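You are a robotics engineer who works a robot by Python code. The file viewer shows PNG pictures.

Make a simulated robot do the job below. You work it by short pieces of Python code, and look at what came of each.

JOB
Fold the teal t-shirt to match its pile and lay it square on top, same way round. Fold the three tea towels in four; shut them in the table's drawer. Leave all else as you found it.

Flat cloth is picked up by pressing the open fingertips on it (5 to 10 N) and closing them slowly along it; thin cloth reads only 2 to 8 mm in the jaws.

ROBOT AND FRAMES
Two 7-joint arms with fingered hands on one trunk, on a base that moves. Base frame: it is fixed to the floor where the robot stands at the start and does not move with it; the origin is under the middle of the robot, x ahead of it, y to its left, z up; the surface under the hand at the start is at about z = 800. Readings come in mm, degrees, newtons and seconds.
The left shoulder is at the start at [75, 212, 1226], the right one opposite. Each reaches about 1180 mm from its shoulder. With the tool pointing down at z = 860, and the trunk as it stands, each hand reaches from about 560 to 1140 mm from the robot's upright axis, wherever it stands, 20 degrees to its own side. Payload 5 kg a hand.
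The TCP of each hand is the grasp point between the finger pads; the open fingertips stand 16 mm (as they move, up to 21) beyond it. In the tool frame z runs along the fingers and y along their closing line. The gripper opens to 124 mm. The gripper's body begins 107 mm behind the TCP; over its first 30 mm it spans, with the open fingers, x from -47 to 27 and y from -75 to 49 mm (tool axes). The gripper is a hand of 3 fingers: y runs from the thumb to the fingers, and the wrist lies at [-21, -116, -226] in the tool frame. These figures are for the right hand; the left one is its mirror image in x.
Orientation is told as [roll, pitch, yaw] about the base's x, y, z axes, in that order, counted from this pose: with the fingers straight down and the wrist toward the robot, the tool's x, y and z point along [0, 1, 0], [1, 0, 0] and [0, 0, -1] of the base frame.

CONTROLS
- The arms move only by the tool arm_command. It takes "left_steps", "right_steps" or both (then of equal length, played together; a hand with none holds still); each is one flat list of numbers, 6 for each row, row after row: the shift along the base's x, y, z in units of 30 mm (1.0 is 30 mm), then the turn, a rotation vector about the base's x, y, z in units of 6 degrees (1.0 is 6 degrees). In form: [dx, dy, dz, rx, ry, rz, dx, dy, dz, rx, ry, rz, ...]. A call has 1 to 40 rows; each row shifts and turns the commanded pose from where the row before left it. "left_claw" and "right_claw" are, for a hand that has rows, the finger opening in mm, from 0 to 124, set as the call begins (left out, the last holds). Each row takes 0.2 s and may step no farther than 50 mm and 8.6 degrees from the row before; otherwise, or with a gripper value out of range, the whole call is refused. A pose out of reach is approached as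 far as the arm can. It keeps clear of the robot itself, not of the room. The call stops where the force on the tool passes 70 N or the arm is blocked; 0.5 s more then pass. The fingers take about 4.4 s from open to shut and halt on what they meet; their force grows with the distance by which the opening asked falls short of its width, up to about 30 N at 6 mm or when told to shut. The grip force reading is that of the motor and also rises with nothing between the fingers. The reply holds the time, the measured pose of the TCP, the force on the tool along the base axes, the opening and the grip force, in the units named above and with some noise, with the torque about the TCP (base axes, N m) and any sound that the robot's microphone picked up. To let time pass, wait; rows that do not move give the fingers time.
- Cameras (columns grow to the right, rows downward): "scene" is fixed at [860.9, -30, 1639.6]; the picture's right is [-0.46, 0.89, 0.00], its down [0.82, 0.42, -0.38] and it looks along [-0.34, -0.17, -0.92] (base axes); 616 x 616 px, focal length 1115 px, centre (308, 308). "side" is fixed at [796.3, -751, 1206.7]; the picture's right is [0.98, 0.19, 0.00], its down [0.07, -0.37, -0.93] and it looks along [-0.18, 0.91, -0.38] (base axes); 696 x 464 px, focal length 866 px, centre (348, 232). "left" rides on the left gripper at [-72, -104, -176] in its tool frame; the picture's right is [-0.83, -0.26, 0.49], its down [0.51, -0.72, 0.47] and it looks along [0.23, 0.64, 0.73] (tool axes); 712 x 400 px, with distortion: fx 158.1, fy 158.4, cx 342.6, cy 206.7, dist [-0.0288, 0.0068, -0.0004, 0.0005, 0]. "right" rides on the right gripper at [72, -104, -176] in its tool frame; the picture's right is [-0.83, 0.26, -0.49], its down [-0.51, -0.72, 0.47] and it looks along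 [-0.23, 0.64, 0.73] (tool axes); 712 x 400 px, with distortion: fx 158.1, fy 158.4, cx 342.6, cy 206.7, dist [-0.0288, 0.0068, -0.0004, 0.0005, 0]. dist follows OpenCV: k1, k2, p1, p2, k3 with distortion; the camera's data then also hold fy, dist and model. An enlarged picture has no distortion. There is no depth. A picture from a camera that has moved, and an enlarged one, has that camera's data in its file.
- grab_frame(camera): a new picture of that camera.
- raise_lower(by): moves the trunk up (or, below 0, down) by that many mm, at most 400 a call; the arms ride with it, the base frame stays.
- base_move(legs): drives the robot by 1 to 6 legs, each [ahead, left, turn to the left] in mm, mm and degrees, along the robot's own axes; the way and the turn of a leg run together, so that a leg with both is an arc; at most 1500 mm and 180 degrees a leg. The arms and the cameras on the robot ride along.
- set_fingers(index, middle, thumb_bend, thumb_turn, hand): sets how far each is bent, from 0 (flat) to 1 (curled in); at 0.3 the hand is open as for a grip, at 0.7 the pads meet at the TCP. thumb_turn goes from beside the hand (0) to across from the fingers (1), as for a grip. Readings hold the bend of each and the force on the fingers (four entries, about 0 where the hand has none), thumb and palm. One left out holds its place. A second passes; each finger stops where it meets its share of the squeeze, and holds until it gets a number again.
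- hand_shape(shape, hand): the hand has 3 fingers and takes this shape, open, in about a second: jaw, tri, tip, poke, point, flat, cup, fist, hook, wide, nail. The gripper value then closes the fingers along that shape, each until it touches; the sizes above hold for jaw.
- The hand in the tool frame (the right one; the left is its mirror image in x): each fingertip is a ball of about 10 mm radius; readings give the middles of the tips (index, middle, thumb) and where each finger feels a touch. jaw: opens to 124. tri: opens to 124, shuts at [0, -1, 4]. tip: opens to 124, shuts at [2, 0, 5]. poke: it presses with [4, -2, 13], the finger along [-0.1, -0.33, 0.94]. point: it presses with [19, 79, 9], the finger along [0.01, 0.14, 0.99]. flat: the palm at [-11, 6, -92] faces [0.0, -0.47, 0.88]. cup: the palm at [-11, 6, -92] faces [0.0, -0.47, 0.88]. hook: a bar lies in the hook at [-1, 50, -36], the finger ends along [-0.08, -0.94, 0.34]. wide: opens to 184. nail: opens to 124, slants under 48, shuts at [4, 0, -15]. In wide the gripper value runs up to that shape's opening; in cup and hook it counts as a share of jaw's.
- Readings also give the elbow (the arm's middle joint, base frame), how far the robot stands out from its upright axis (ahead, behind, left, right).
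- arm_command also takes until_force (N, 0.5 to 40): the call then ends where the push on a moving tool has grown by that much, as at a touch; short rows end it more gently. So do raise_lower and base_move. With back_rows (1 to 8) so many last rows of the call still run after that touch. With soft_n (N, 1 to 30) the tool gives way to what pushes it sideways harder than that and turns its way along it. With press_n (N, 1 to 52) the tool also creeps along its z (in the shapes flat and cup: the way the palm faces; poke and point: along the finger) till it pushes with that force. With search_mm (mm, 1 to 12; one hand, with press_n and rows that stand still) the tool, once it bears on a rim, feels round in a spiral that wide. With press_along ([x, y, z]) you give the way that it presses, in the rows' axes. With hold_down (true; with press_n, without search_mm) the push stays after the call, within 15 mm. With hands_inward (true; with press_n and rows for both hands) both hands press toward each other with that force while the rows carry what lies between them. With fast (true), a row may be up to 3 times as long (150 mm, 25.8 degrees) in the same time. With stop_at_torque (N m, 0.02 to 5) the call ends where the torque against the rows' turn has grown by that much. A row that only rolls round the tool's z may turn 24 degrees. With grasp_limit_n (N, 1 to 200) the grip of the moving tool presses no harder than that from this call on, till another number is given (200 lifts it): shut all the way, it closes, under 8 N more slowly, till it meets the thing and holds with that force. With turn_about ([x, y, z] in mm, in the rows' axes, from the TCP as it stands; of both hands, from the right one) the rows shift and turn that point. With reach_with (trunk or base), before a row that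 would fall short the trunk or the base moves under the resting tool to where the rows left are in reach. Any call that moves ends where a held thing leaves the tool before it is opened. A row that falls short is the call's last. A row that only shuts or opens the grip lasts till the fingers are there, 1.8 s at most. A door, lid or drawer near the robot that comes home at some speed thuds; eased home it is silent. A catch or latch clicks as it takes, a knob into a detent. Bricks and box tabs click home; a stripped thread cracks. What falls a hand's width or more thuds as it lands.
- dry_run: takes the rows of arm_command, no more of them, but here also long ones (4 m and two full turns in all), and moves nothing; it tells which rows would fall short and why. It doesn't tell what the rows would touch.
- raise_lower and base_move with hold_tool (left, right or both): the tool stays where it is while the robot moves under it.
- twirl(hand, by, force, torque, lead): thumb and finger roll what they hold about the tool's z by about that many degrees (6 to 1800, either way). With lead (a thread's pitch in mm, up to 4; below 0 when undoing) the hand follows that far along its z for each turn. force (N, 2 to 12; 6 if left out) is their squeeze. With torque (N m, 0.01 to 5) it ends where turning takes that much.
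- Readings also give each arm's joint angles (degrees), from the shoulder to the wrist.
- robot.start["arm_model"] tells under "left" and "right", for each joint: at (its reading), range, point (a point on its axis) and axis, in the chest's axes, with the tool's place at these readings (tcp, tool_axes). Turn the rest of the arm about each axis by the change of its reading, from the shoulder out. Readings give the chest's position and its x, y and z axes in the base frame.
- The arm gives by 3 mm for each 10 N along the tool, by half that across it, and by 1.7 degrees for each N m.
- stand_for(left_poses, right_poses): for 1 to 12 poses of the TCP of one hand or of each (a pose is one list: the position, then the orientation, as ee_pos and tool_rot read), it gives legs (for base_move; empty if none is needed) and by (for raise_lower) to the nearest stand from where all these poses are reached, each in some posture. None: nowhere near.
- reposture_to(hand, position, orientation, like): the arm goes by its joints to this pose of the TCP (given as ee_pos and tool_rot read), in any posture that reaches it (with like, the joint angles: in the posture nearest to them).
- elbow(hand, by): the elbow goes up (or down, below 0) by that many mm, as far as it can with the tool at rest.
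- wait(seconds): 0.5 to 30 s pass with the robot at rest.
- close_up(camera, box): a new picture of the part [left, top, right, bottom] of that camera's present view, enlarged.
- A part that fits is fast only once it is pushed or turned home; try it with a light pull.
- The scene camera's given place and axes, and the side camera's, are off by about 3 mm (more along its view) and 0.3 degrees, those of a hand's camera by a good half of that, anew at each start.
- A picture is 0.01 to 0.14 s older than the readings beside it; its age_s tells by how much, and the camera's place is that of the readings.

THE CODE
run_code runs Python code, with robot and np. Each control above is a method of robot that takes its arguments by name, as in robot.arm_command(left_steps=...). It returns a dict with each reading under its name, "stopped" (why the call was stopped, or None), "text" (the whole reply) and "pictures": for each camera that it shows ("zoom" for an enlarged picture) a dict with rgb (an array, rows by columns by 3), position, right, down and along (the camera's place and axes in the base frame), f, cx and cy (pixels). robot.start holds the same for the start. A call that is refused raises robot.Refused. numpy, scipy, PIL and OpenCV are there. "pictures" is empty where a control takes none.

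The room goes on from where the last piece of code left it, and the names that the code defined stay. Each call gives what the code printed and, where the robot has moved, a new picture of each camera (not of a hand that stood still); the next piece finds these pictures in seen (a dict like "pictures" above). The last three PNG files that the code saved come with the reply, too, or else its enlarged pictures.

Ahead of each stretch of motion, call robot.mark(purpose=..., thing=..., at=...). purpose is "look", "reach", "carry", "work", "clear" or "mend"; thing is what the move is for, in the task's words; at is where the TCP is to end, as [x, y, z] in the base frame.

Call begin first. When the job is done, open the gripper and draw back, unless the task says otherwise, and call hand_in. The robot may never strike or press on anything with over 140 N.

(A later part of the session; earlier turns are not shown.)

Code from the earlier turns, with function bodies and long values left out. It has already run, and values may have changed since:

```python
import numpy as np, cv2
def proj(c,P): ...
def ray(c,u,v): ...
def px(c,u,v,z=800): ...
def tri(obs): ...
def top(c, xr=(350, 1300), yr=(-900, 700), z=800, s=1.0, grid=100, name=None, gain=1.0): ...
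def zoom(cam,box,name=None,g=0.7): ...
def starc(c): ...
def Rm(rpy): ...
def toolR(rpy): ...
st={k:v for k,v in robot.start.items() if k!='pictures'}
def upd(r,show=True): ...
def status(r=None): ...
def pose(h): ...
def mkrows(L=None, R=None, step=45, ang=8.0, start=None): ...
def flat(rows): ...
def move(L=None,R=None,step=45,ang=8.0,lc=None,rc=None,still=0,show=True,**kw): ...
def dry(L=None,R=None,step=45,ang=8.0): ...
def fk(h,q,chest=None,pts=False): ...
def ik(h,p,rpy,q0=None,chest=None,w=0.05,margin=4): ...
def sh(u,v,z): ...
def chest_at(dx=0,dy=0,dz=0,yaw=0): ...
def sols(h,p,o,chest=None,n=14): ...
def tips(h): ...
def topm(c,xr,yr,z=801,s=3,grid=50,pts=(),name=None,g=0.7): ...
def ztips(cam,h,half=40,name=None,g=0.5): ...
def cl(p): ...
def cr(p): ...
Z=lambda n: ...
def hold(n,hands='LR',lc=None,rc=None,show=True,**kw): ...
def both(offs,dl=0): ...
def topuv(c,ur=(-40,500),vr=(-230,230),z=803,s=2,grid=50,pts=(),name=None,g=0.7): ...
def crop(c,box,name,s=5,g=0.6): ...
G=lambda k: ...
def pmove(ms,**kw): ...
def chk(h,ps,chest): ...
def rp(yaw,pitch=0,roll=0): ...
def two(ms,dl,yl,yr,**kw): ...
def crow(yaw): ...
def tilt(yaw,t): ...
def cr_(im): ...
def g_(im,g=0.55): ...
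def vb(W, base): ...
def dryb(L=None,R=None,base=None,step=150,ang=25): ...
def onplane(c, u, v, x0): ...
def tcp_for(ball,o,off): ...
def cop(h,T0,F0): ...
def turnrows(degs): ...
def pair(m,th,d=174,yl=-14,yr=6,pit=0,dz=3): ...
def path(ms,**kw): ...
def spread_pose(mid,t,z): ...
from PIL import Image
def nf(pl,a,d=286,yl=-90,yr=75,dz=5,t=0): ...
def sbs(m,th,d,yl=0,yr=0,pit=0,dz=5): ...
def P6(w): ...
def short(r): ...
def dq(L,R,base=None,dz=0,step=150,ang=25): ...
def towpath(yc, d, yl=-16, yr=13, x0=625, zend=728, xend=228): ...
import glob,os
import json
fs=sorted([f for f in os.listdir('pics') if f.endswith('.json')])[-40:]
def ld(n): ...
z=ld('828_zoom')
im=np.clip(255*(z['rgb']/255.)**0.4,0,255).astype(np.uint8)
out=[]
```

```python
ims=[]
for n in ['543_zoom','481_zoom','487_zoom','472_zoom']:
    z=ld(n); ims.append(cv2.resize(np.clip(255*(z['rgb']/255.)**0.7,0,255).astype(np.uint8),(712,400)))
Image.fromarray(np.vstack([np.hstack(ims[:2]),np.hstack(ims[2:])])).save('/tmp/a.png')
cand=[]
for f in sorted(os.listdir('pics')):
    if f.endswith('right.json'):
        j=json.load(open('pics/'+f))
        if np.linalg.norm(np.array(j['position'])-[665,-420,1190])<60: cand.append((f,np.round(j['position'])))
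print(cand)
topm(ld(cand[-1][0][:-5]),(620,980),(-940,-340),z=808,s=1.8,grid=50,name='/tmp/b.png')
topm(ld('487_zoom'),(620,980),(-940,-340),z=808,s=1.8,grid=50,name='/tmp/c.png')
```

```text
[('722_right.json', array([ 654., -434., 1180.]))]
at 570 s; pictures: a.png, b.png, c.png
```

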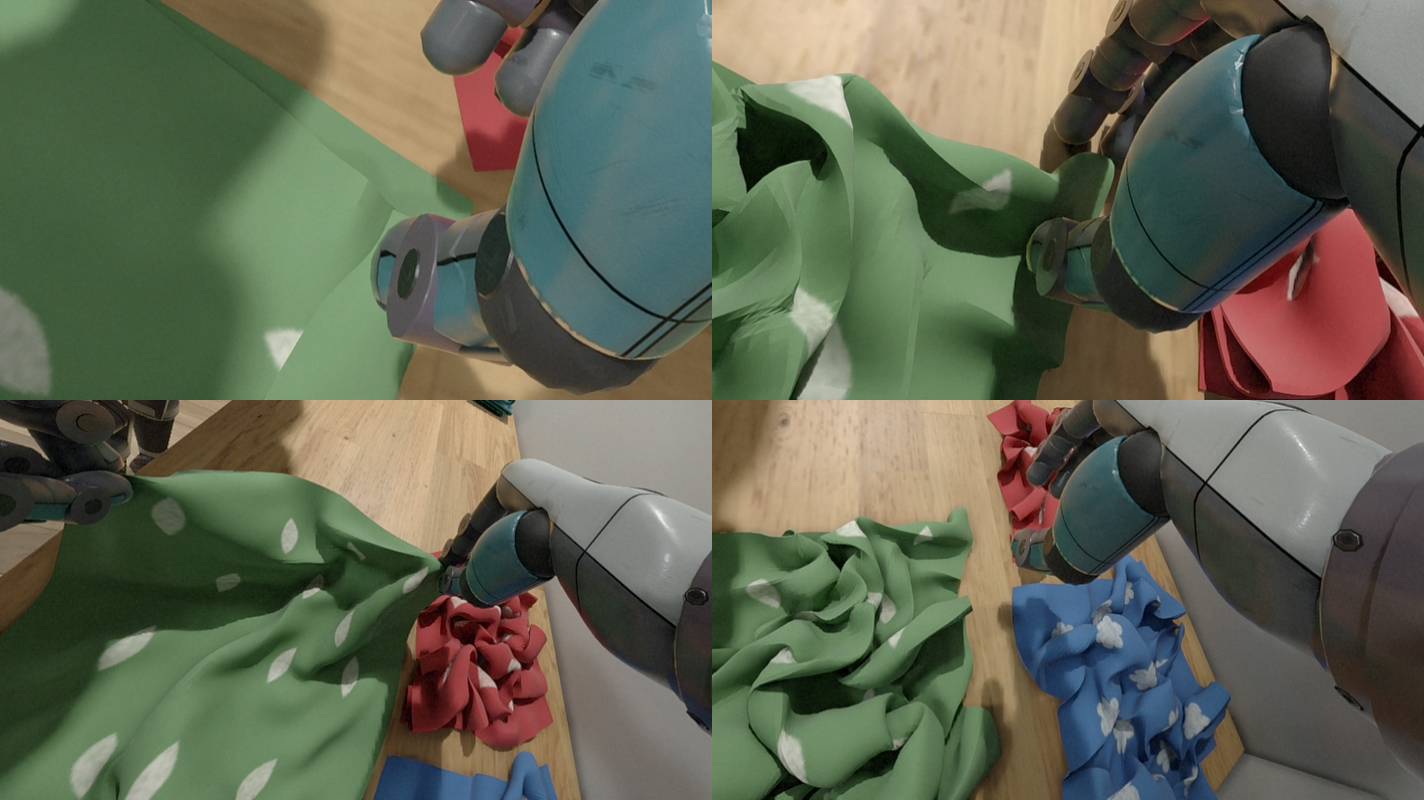

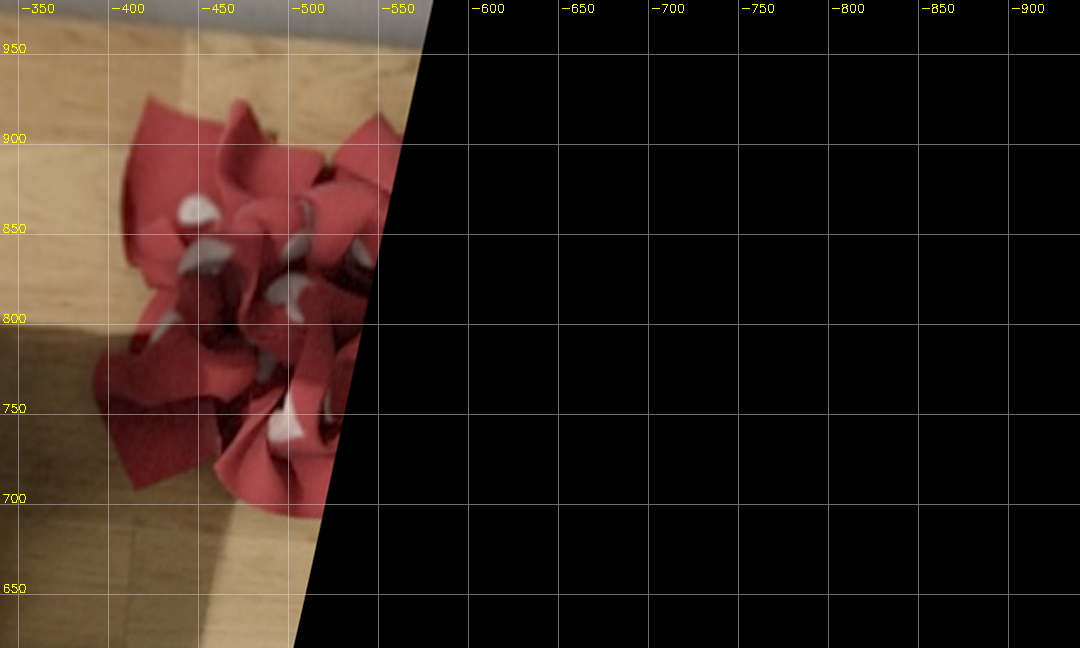

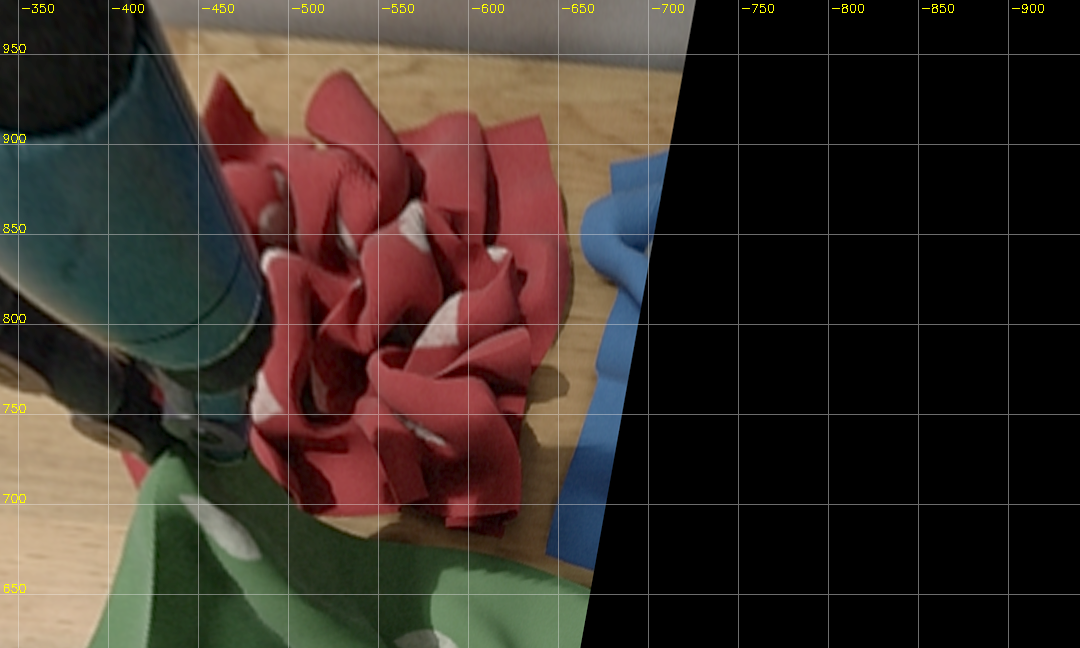

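```python
WL=[((400,200,960),(0,0,-30)),((560,-130,1070),(0,0,-55))]
WR=[((420,-20,965),(0,0,15)),((660,-370,1075),(0,0,38))]
print(dq(WL,WR))
r=robot.stand_for(left_poses=[[735,-437,815,0,0,-75],[735,-437,900,0,0,-75]],right_poses=[[886,-446,820,0,0,60],[886,-446,905,0,0,60]]); print(r['text'])
```

```text
['every row is in reach']
legs: [[150.0, -150.0, 0.0]]
by: -200.0
at 570 s; pictures: scene, side
```

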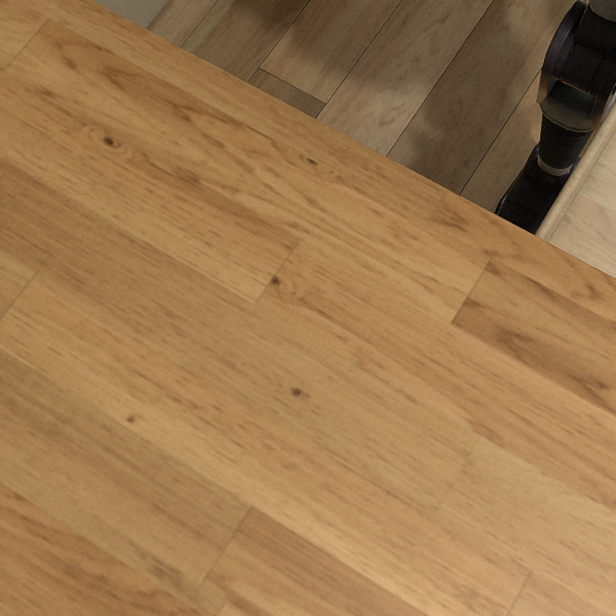

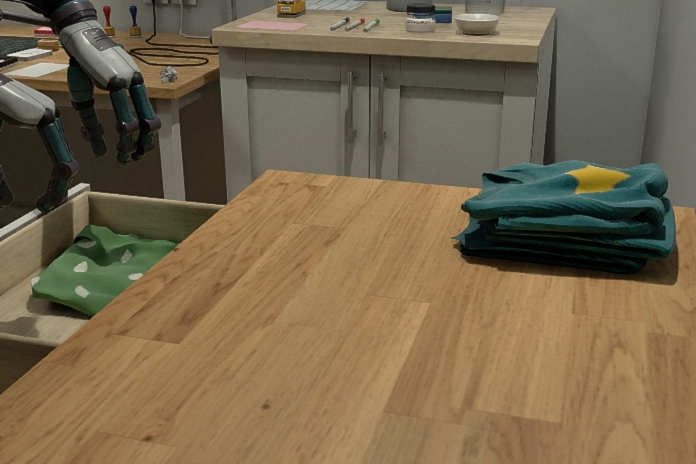

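```python
CH0=(np.array([-33.6,0,1234.2]),np.array([[0.8805,0,-0.4741],[0,1,0],[0.4741,0,0.8805]]).T)
def chb(dx=0,dy=0,yaw=0,ch=CH0):
    Rz=Rm([0,0,yaw]).as_matrix(); b=np.array([-92.2,-1,0]); return (b+Rz@(ch[0]-b)+[dx,dy,0],Rz@ch[1])
QL=np.array([101,25,-88,60,80,-52,-10.]); QR=np.array([86,28,-46,59,77,-69,-44.])
def reach(h,p,o,ch):
    q,e=ik(h,np.array(p,float),o,QL if h=='left' else QR,ch,w=0.02,margin=2); return round(e,1),q.round().astype(int).tolist()
for b in ((0,0,0),(0,0,-15),(0,0,-25),(60,-100,0),(0,-150,0),(0,-150,-15),(100,-250,-15)):
    ch=chb(*b); print(b)
    print('   red  L',reach('left',(735,-437,815),(0,0,-75),ch),'R',reach('right',(886,-446,820),(0,0,60),ch))
    print('   red  L yaw-50',reach('left',(735,-437,815),(0,0,-50),ch)[0],' blue L',reach('left',(690,-670,815),(0,0,-75),ch)[0],'R',reach('right',(870,-700,820),(0,0,55),ch)[0])
```

```text
(0, 0, 0)
   red  L (np.float64(13.3), [104, -21, -90, 28, 98, -45, -33]) R (np.float64(13.3), [103, 24, -40, 9, 83, -73, -86])
   red  L yaw-50 0.3  blue L 132.3 R 68.7
(0, 0, -15)
   red  L (np.float64(0.0), [102, 1, -83, 47, 86, -49, -20]) R (np.float64(41.0), [104, 7, -41, 9, 79, -65, -85])
   red  L yaw-50 0.0  blue L 54.8 R 92.8
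(0, 0, -25)
   red  L (np.float64(0.0), [102, 17, -83, 59, 83, -47, -11]) R (np.float64(62.6), [104, -3, -51, 9, 85, -58, -85])
   red  L yaw-50 0.0  blue L 22.6 R 113.4
(60, -100, 0)
   red  L (np.float64(0.0), [101, -2, -86, 62, 82, -49, -15]) R (np.float64(0.0), [86, 35, -42, 52, 83, -74, -59])
   red  L yaw-50 0.0  blue L 46.1 R 9.0
(0, -150, 0)
   red  L (np.float64(0.0), [101, -1, -83, 53, 87, -52, -27]) R (np.float64(0.0), [95, 24, -43, 33, 81, -72, -65])
   red  L yaw-50 0.0  blue L 36.7 R 23.9
(0, -150, -15)
   red  L (np.float64(0.0), [101, 21, -84, 70, 84, -48, -16]) R (np.float64(18.3), [104, -1, -46, 9, 81, -65, -77])
   red  L yaw-50 0.0  blue L 0.0 R 49.9
(100, -250, -15)
   red  L (np.float64(0.0), [99, 38, -86, 96, 75, -47, -1]) R (np.float64(0.0), [89, 13, -52, 57, 75, -70, -46])
   red  L yaw-50 0.0  blue L 0.0 R 0.0
at 570 s; pictures: none, as the robot has not moved
```

```python
cand=[]
for f in sorted(os.listdir('pics')):
    if f.endswith('left.json'):
        j=json.load(open('pics/'+f)); j['rgb']=None
        uv=proj(j,np.array([[-100,-600,0.]]))[0]
        if np.isfinite(uv).all() and 60<uv[0]<660 and 30<uv[1]<370: cand.append((f,np.round(j['position']).tolist(),np.round(uv).tolist()))
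print(cand[-14:])
a_=topm(ld('722_left'),(-800,600),(-1300,200),z=0,s=0.55,grid=100,g=0.5)
Image.fromarray(a_).save('/tmp/a.png')
z=ld('722_left'); Image.fromarray(np.clip(255*(z['rgb']/255.)**0.5,0,255).astype(np.uint8)).resize((1424,800)).save('/tmp/b.png')
```

```text
[('693_left.json', [519.0, -81.0, 1268.0], [481.0, 193.0]), ('697_left.json', [455.0, -125.0, 1001.0], [449.0, 180.0]), ('703_left.json', [586.0, 79.0, 1038.0], [407.0, 167.0]), ('707_left.json', [586.0, 79.0, 1038.0], [407.0, 167.0]), ('713_left.json', [590.0, 70.0, 991.0], [396.0, 166.0]), ('716_left.json', [580.0, 65.0, 1068.0], [406.0, 179.0]), ('718_left.json', [485.0, 176.0, 1388.0], [485.0, 258.0]), ('722_left.json', [424.0, -165.0, 1175.0], [469.0, 213.0]), ('729_left.json', [459.0, 46.0, 1005.0], [444.0, 166.0]), ('735_left.json', [460.0, 51.0, 992.0], [444.0, 165.0]), ('744_left.json', [460.0, 51.0, 992.0], [444.0, 165.0]), ('753_left.json', [460.0, 51.0, 992.0], [444.0, 165.0]), ('760_left.json', [460.0, 51.0, 992.0], [444.0, 165.0]), ('779_left.json', [460.0, 51.0, 992.0], [444.0, 165.0])]
at 570 s; pictures: a.png, b.png
```

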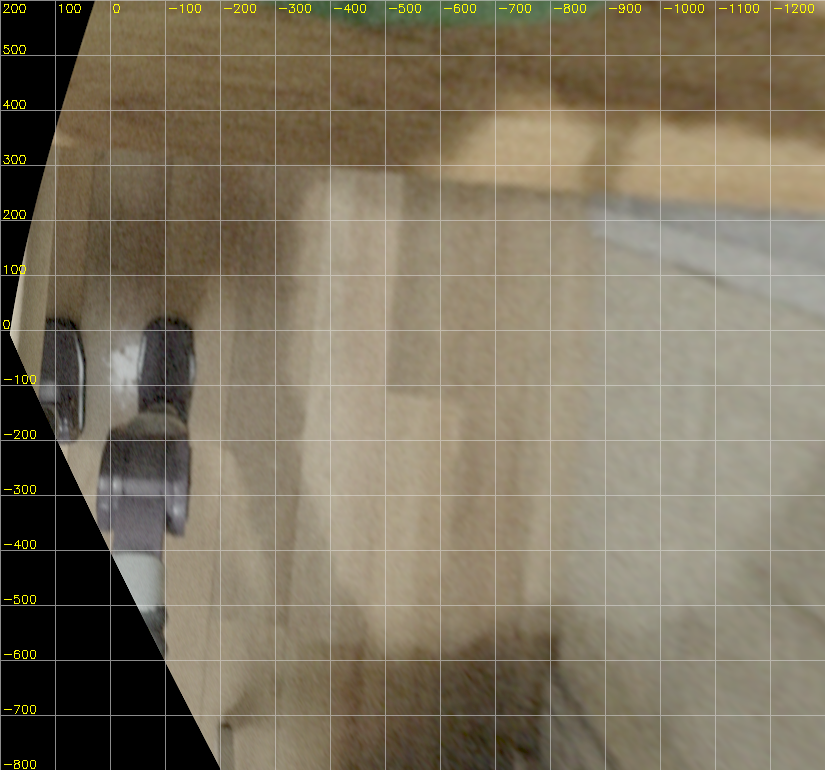

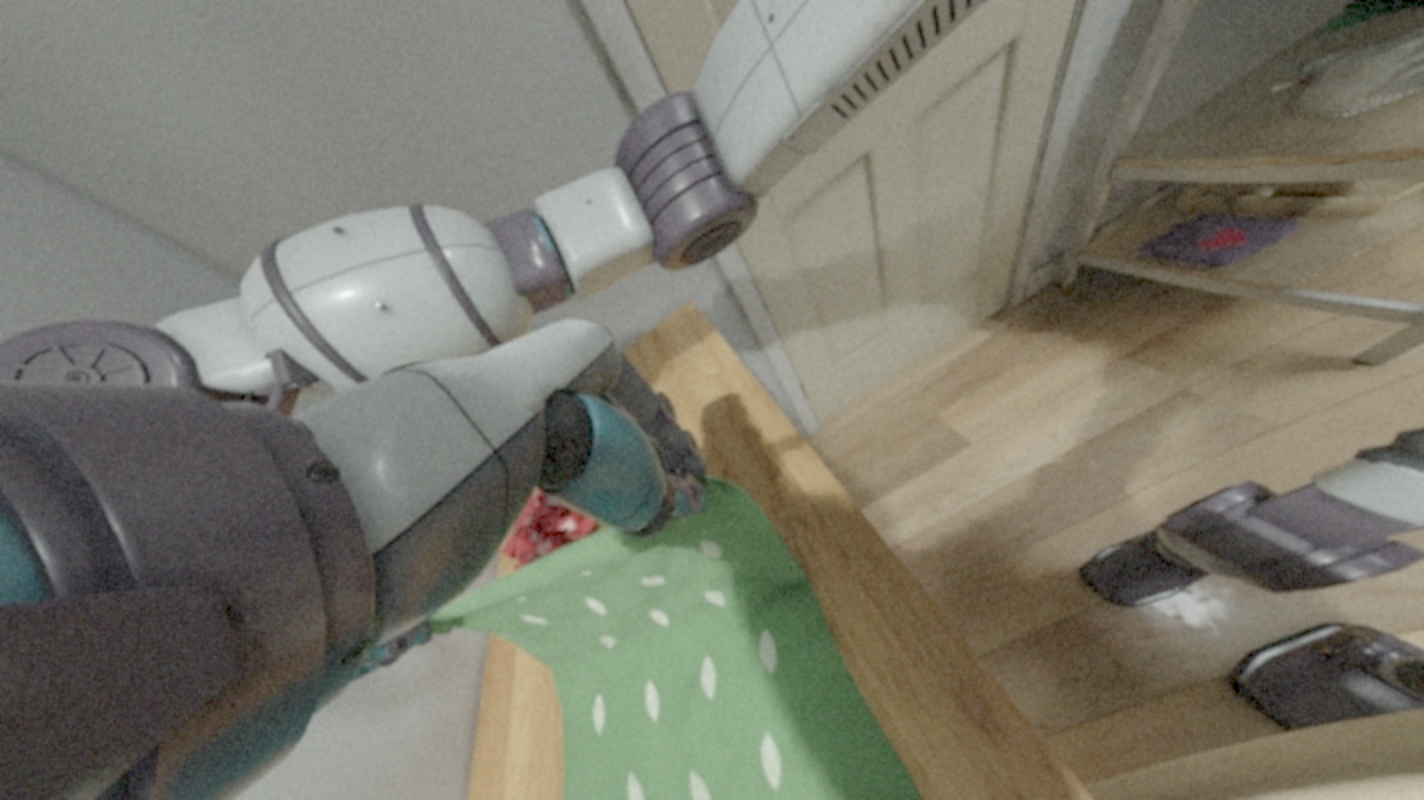

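```python
CH1=(np.array([-100.7,-0.4,1377.5]),np.array([[0.99,0,-0.141],[0,1,0],[0.141,0,0.99]]).T)
QLd=np.array([20,60,-50,120,10,-40,55.]); QRd=np.array([25,18,-70,115,-10,-86,62.])
def reach(h,p,o,ch,q0=None):
    q,e=ik(h,np.array(p,float),o,(QL if h=='left' else QR) if q0 is None else q0,ch,w=0.02,margin=2); return int(round(e)),q
for b in ((60,-200,0),(90,-230,0),(60,-230,-8),(90,-260,-8)):
    ch=chb(*b); c1=chb(*b,ch=CH1); print(b)
    e=lambda *a:reach(*a)[0]
    qb=reach('right',(870,-700,820),(0,0,55),ch)[1]
    print('  red',e('left',(735,-437,815),(0,0,-75),ch),e('right',(886,-446,820),(0,0,60),ch),' blue',e('left',(690,-670,815),(0,0,-75),ch),e('right',(870,-700,820),(0,0,55),ch),'elbow',fk('right',qb,ch,True)[2][3].round(),
      ' lay end',e('left',(520,-90,825),(0,0,-95),ch),e('right',(815,-120,830),(0,0,72),ch),' hang',e('left',(500,-560,1270),tilt(-90,-25),ch),e('right',(790,-590,1275),tilt(70,-25),ch))
    for nm,c_ in (('low',ch),('high',c1)):
        print('  drawer',nm,[ (e('left',(x+18,y+188,z),(0,0,yl),c_,QLd),e('right',(x,y,z),(0,0,yr),c_,QRd)) for x,y,z,yl,yr in ((400,-25,870,-15,12),(205,-5,730,-10,20),(420,100,890,-10,15),(225,115,750,0,25))])
```

```text
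(60, -200, 0)
  red 0 0  blue 0 0 elbow [ 392. -698. 1060.]  lay end 0 0  hang 0 0
  drawer low [(6, 0), (13, 0), (0, 0), (0, 0)]
  drawer high [(0, 0), (0, 0), (0, 0), (0, 0)]
(90, -230, 0)
  red 0 0  blue 0 0 elbow [ 381. -758. 1035.]  lay end 0 0  hang 0 0
  drawer low [(8, 0), (3, 0), (0, 0), (0, 0)]
  drawer high [(0, 0), (0, 0), (0, 0), (0, 0)]
(60, -230, -8)
  red 0 0  blue 0 0 elbow [ 391. -701. 1068.]  lay end 0 0  hang 0 0
  drawer low [(2, 0), (0, 0), (0, 0), (0, 0)]
  drawer high [(0, 0), (0, 0), (0, 0), (0, 0)]
(90, -260, -8)
  red 0 0  blue 0 0 elbow [ 380. -764. 1034.]  lay end 0 0  hang 0 0
  drawer low [(0, 0), (0, 0), (0, 0), (0, 0)]
  drawer high [(0, 0), (0, 0), (0, 0), (0, 0)]
at 570 s; pictures: none, as the robot has not moved
```

```python
robot.mark(purpose='reach',thing='red tea towel',at=[735,-437,900])
r=upd(robot.base_move(legs=[[85,-248,-8]])); print({k:st[k] for k in st if 'trunk' in k or 'chest' in k or 'robot' in k or 'stands' in k})
WL=[((480,-130,940),(0,0,-45)),((728,-425,1040),(0,0,-75))]
WR=[((540,-340,960),(0,0,18)),((872,-450,1045),(0,0,58))]
print(dq(WL,WR))
```

```text
t 572.9 stopped: None
  L [360.7, 16.3, 851.1] [0.1, -0.3, -29.0] F [-0.2, -0.2, 0.5] open 34.0 grip 0.1 ff [0.1, 0.1, 0.0, 0.0, 0.0, 0.0] q [2, 86, -44, 136, 8, -36, 64]
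  R [317.8, -168.3, 855.1] [0.2, 0.0, 0.0] F [-0.4, -0.2, 0.4] open 33.8 grip 0.1 ff [0.0, 0.0, 0.1, 0.0, 0.1, 0.0] q [23, 16, -72, 128, -15, -100, 62]
{'trunk travel left (down, up)': [-559.0, 5.0], 'robot x, y, heading': [-24.1, -254.4, -7.6], 'stands out': [420.0, 260.0, 770.0, 400.0], 'chest position': [-35.0, -251.1, 1377.6], 'chest axes': [[0.9814, -0.1332, -0.1385], [0.1344, 0.9909, -0.0008], [0.1374, -0.0178, 0.9904]]}
['every row is in reach']
at 573 s; pictures: scene, right, left, side
```

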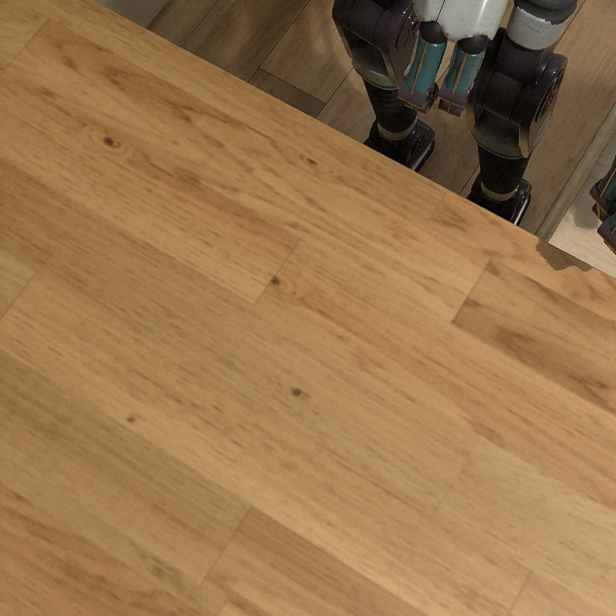

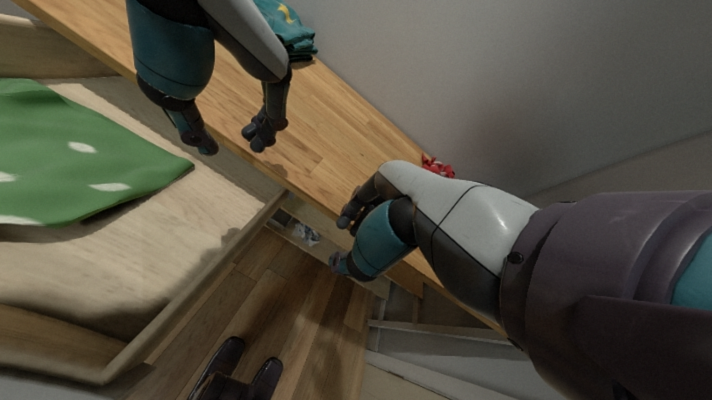

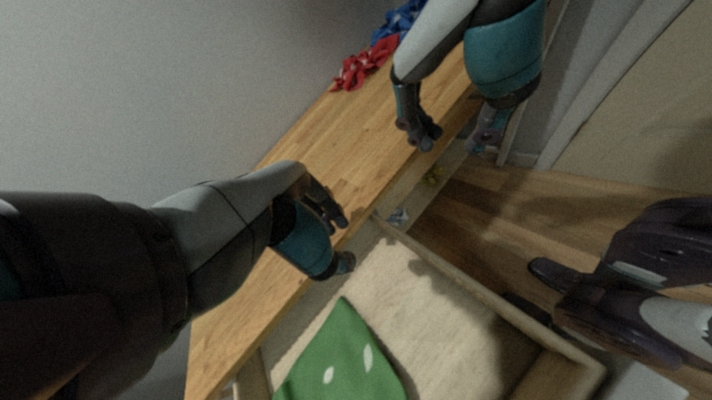

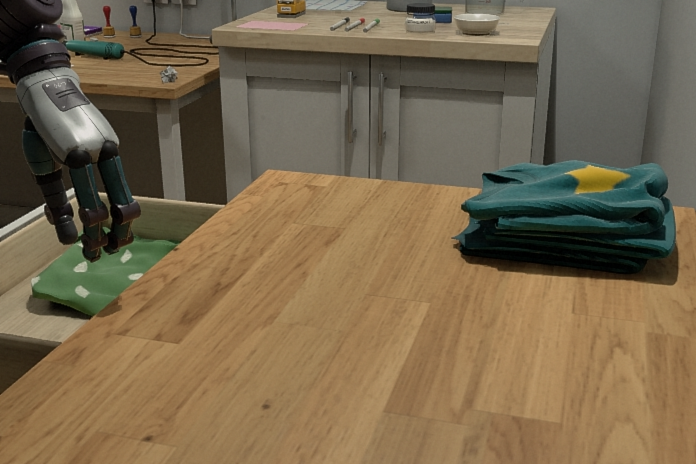

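```python
WL=[((480,-130,930),(0,0,-45)),((728,-425,1025),(0,0,-75))]
WR=[((540,-340,950),(0,0,18)),((872,-450,1030),(0,0,58))]
move(WL,WR,show=False)
r=upd(robot.raise_lower(by=-140)); print({k:st[k] for k in st if 'trunk' in k or 'chest' in k or 'robot' in k or 'stands' in k or 'elbow' in k})
zl=zoom('left',[200,130,480,380],'/tmp/a.png'); zr=zoom('right',[200,150,460,400],'/tmp/b.png')
a_=topm(zl,(660,860),(-560,-340),z=803,s=3,grid=20,pts=[t[:2] for t in tips('left')]); b_=topm(zr,(780,980),(-560,-340),z=803,s=3,grid=20,pts=[t[:2] for t in tips('right')])
Image.fromarray(np.hstack([a_,b_])).save('/tmp/c.png')
```

```text
>> ["left joints allow a turn about the tool's z of: [90.0, -70.0]", "right joints allow a turn about the tool's z of: [90.0, -10.0]"]
t 579.7 stopped: None
  L [727.9, -427.0, 887.7] [0.2, 0.0, -74.9] F [-0.1, -0.1, 0.1] open 34.0 grip 0.1 ff [0.0, 0.0, 0.0, 0.0, 0.1, 0.0] q [78, 17, -43, 91, 59, -81, -18]
  R [872.4, -450.1, 893.8] [-0.1, 0.2, 57.8] F [-0.5, -0.2, 0.6] open 33.8 grip 0.0 ff [0.0, 0.0, 0.0, 0.0, 0.1, 0.1] q [84, 14, -30, 64, 60, -84, -42]
{'left_elbow': [463.0, 9.7, 942.9], 'right_elbow': [412.0, -630.0, 990.0], 'trunk travel left (down, up)': [-419.0, 145.0], 'robot x, y, heading': [-24.0, -254.7, -7.6], 'stands out': [970.0, 260.0, 420.0, 400.0], 'chest position': [33.3, -262.0, 1234.0], 'chest axes': [[0.8725, -0.1184, -0.474], [0.1345, 0.9909, 0.0001], [0.4697, -0.0638, 0.8805]]}
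at 580 s; pictures: scene, right, left, side, a.png, b.png, c.png
```

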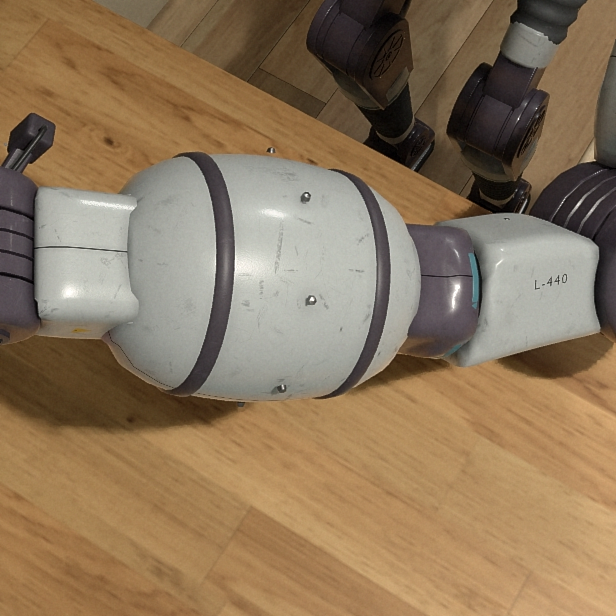

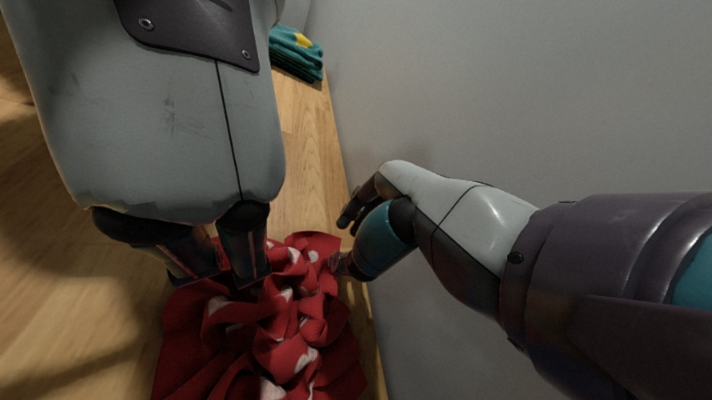

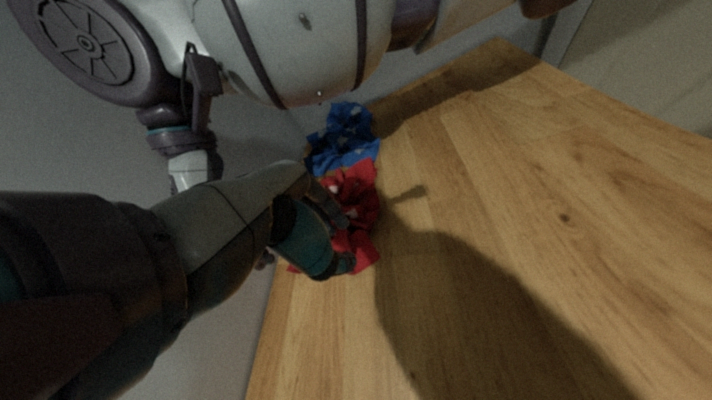

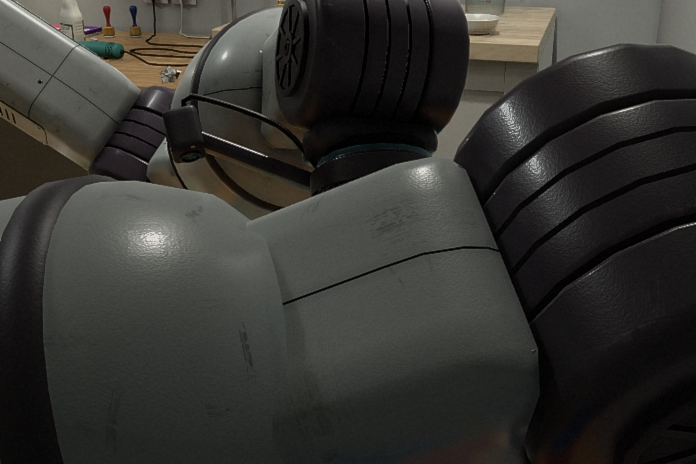

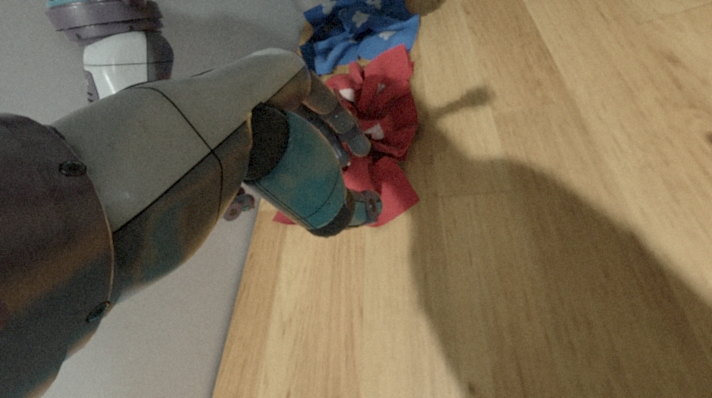

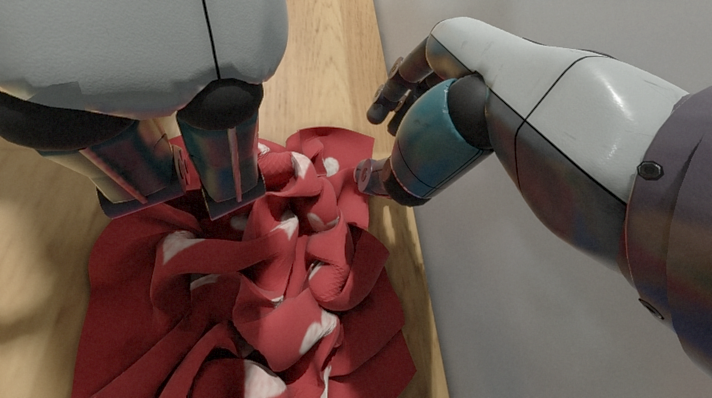

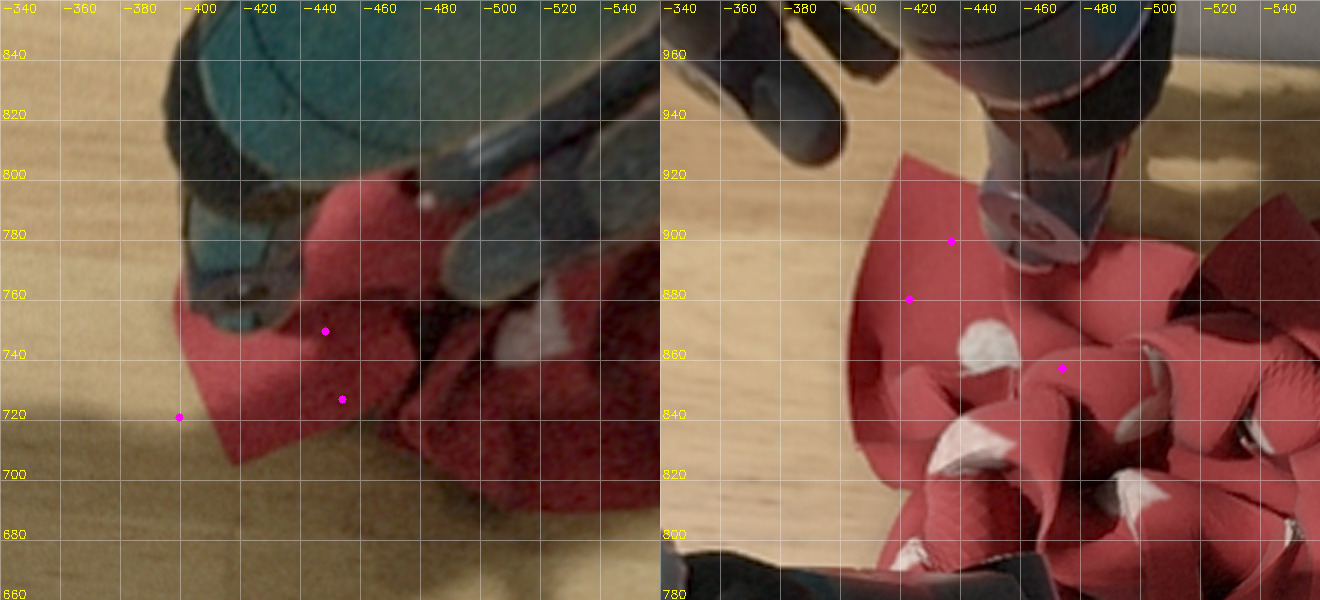

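```python
robot.mark(purpose='reach',thing='red tea towel',at=[736,-439,815])
WL=[((736,-439,850),(0,0,-71)),((736,-439,823),None)]; WR=[((886,-442,855),(0,0,62)),((886,-442,828),None)]
print(dq(WL,WR))
move(WL,WR,step=[20,14],lc=29,rc=30,show=False)
r=hold(5,press_n=6); print(st['left_elbow'],st['right_elbow'])
zl=zoom('left',[300,190,410,300],'/tmp/a.png',g=0.55); zr=zoom('right',[280,190,390,300],'/tmp/b.png',g=0.55)
```

```text
['every row is in reach']
  >> ["left joints allow a turn about the tool's z of: [110.0, -70.0]", "right joints allow a turn about the tool's z of: [80.0, -30.0]"]
t 582.6 stopped: None
  L [735.8, -437.9, 815.2] [-0.1, -0.1, -71.3] F [0.7, -0.2, 3.5] open 28.1 grip 0.0 ff [0.0, 0.0, 0.1, 0.1, 0.0, 0.0] q [74, 16, -45, 87, 54, -74, -18]
  R [885.7, -442.0, 821.5] [-0.1, 0.4, 62.2] F [-0.2, -0.3, 5.5] open 29.7 grip 0.1 ff [0.0, 0.1, 0.0, 0.0, 0.1, 0.0] q [84, 12, -31, 54, 61, -79, -52]
[443.0, 1.8, 915.0] [417.2, -606.0, 984.0]
at 583 s; pictures: scene, right, left, side, a.png, b.png
```

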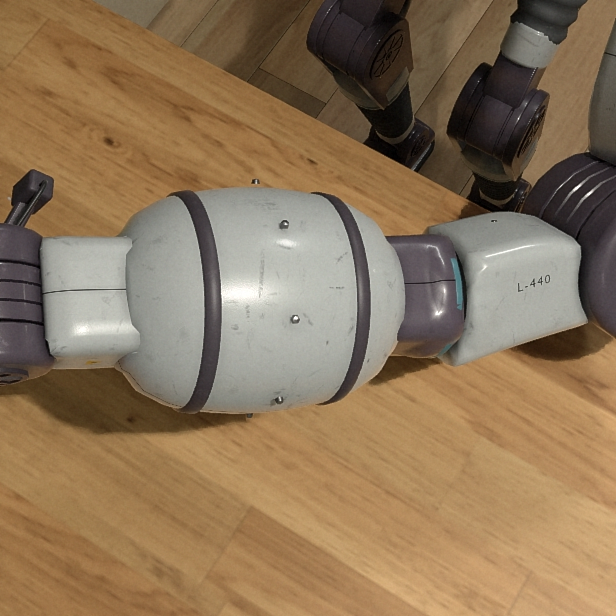

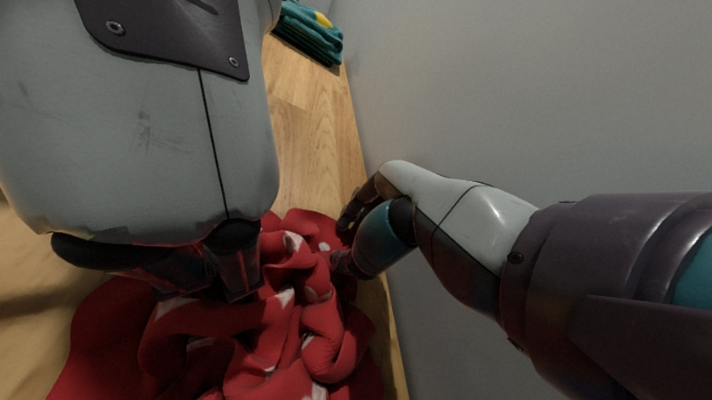

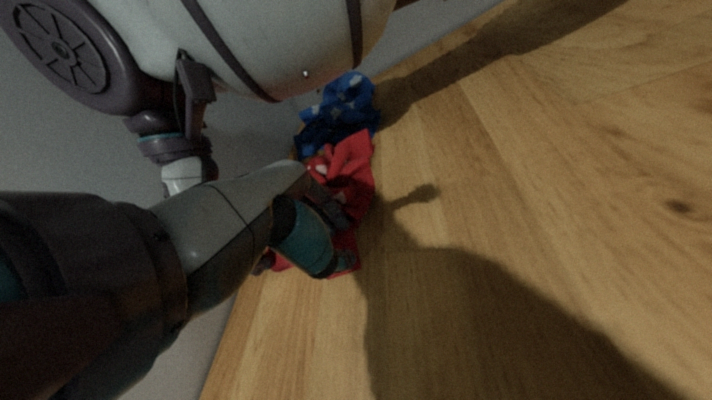

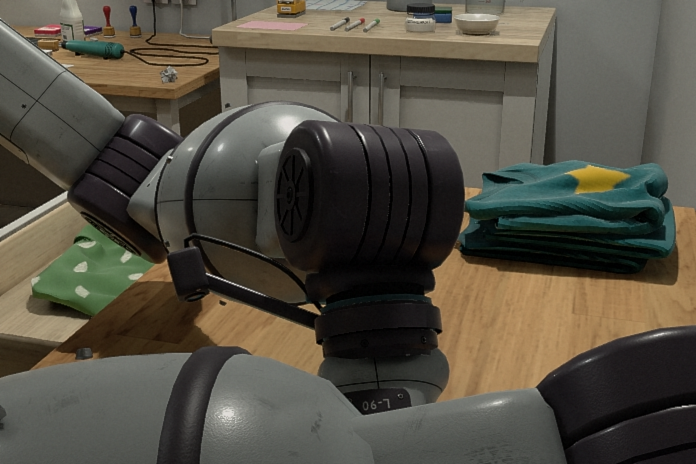

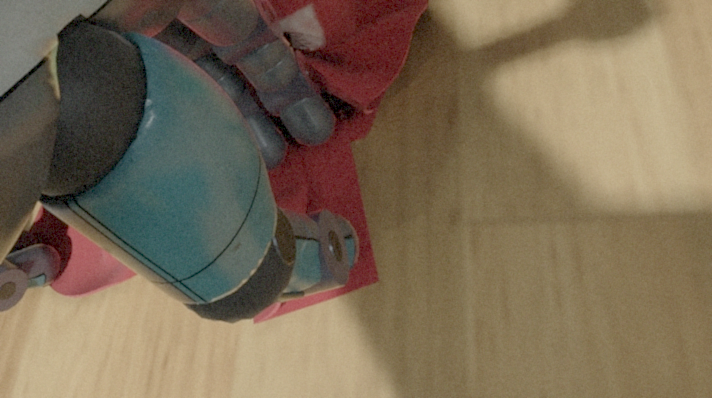

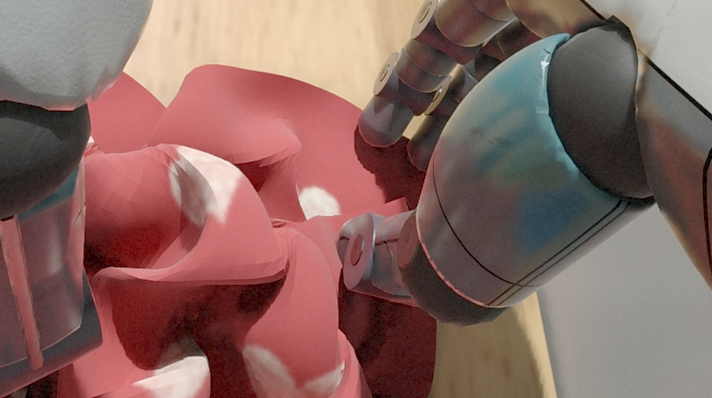

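```python
rv=np.degrees((tilt(62,2.5)*Rm([0,0,62]).inv()).as_rotvec())
r=upd(robot.arm_command(left_steps=Z(3),right_steps=flat([list(np.r_[0,0,0,rv/6])]+[[0]*6]*2),press_n=7))
robot.mark(purpose='work',thing='red tea towel',at=[700,-420,900])
r=hold(7,lc=0,rc=0,press_n=7)
move([((712,-420,890),(0,0,-76))],[((878,-425,895),(0,0,62))],step=22)
zl=zoom('left',[250,150,450,350],'/tmp/a.png',g=0.55); zr=zoom('right',[150,150,400,400],'/tmp/b.png',g=0.55)
```

```text
t 583.8 stopped: None
  L [736.3, -438.6, 814.7] [-0.1, -0.3, -71.3] F [1.0, -0.2, 5.6] open 28.6 grip 0.2 ff [0.1, 0.0, 0.0, 0.0, 0.1, 0.0] q [74, 16, -45, 87, 54, -74, -18]
  R [886.2, -441.2, 821.0] [0.1, 2.1, 62.2] F [-1.3, -0.1, 6.7] open 29.7 grip 0.1 ff [0.0, 0.0, 0.0, 0.0, 0.1, 0.0] q [85, 11, -32, 53, 60, -80, -52]
t 587.2 stopped: None
  L [736.2, -438.3, 815.3] [-0.1, -0.2, -71.2] F [1.2, -0.1, 6.4] open 0.0 grip 29.3 ff [0.0, 0.0, 0.0, 0.0, 0.0, 0.1] q [74, 16, -45, 87, 54, -74, -18]
  R [886.3, -441.7, 819.3] [0.0, 2.3, 62.2] F [0.2, -1.0, 8.3] open 0.0 grip 30.1 ff [0.1, 0.0, 0.0, 0.0, 0.0, 0.1] q [85, 11, -32, 53, 60, -80, -52]
t 588.5 stopped: None
  L [711.5, -419.9, 886.5] [0.2, 0.0, -75.9] F [0.1, -0.2, 0.3] open 0.0 grip 15.8 ff [0.0, 0.0, 0.0, 0.0, 0.1, 0.0] q [77, 18, -43, 94, 59, -81, -18]
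  R [877.0, -425.5, 890.7] [0.1, 0.3, 62.1] F [-0.4, -0.4, 0.2] open 0.0 grip 30.1 ff [0.0, 0.1, 0.0, 0.0, 0.1, 0.0] q [86, 12, -30, 61, 61, -84, -46]
  >> ["left joints allow a turn about the tool's z of: [100.0, -80.0]", "right joints allow a turn about the tool's z of: [70.0, -40.0]"]
at 589 s; pictures: scene, right, left, side, a.png, b.png
```

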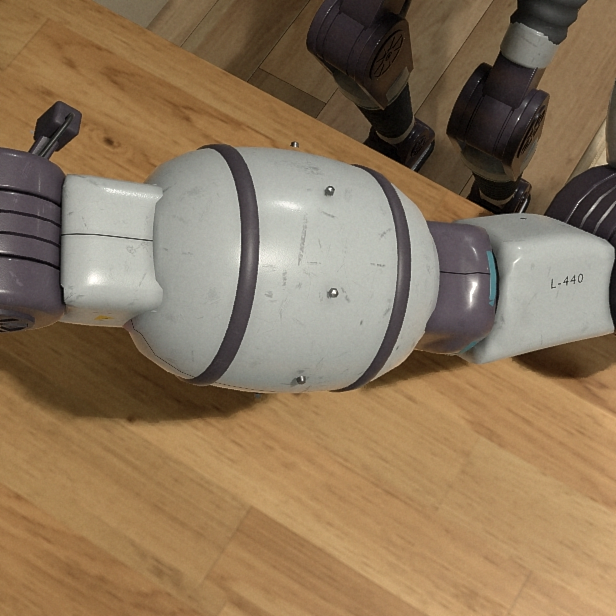

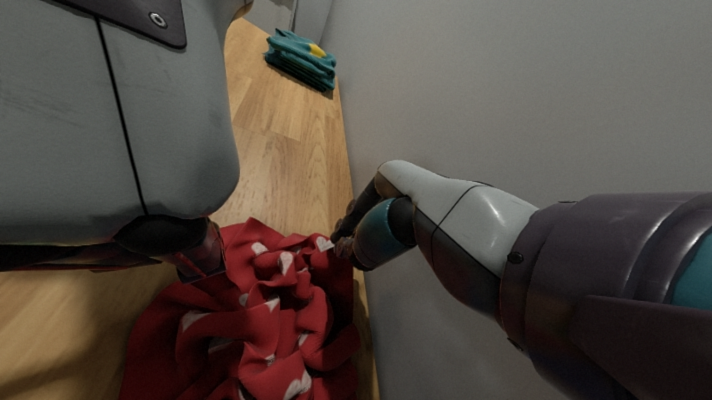

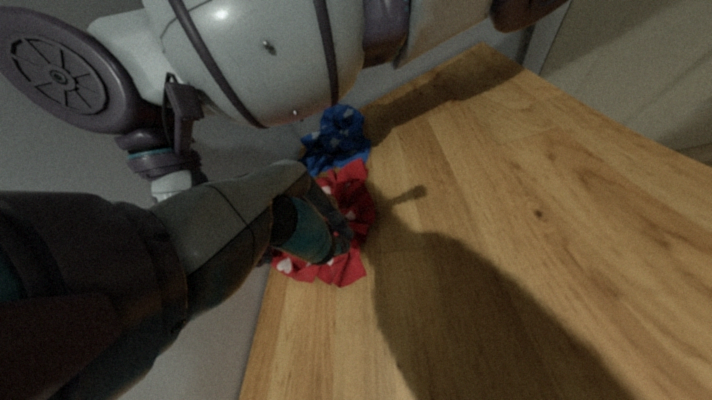

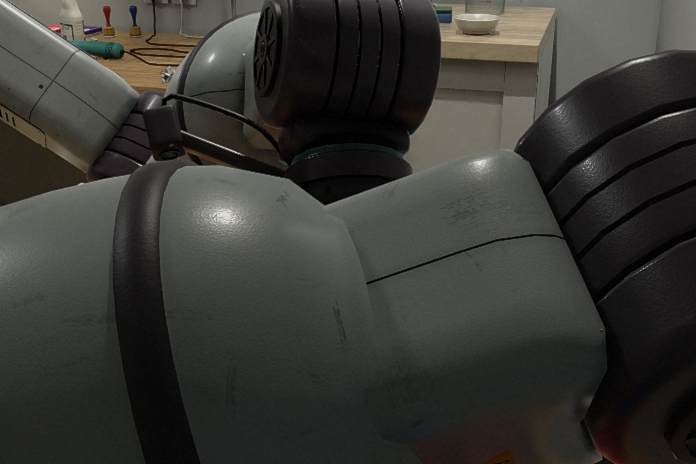

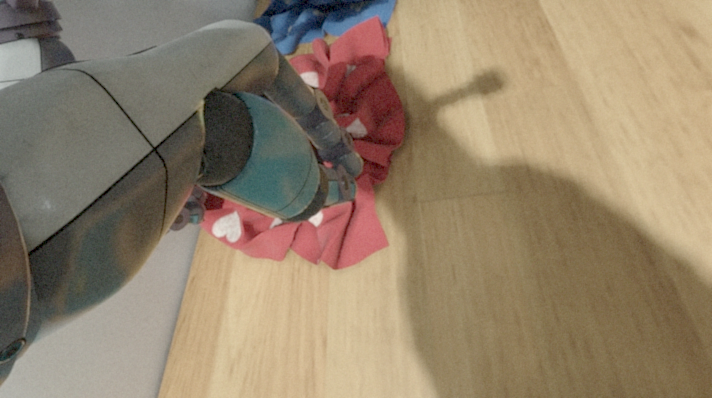

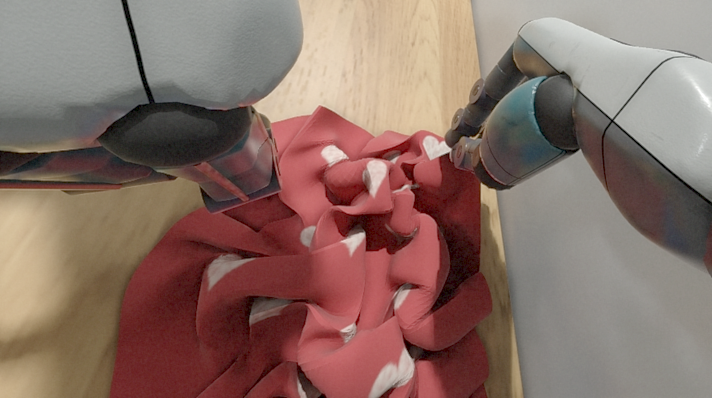

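```python
zl=zoom('left',[290,200,400,310],'/tmp/a.png',g=0.55)
topm(zl,(660,860),(-540,-340),z=803,s=3.5,grid=20,pts=[t[:2] for t in tips('left')],name='/tmp/b.png',g=0.55)
r=upd(robot.wait(seconds=0.5)) if False else None
```

```text
at 589 s; pictures: a.png, b.png
```

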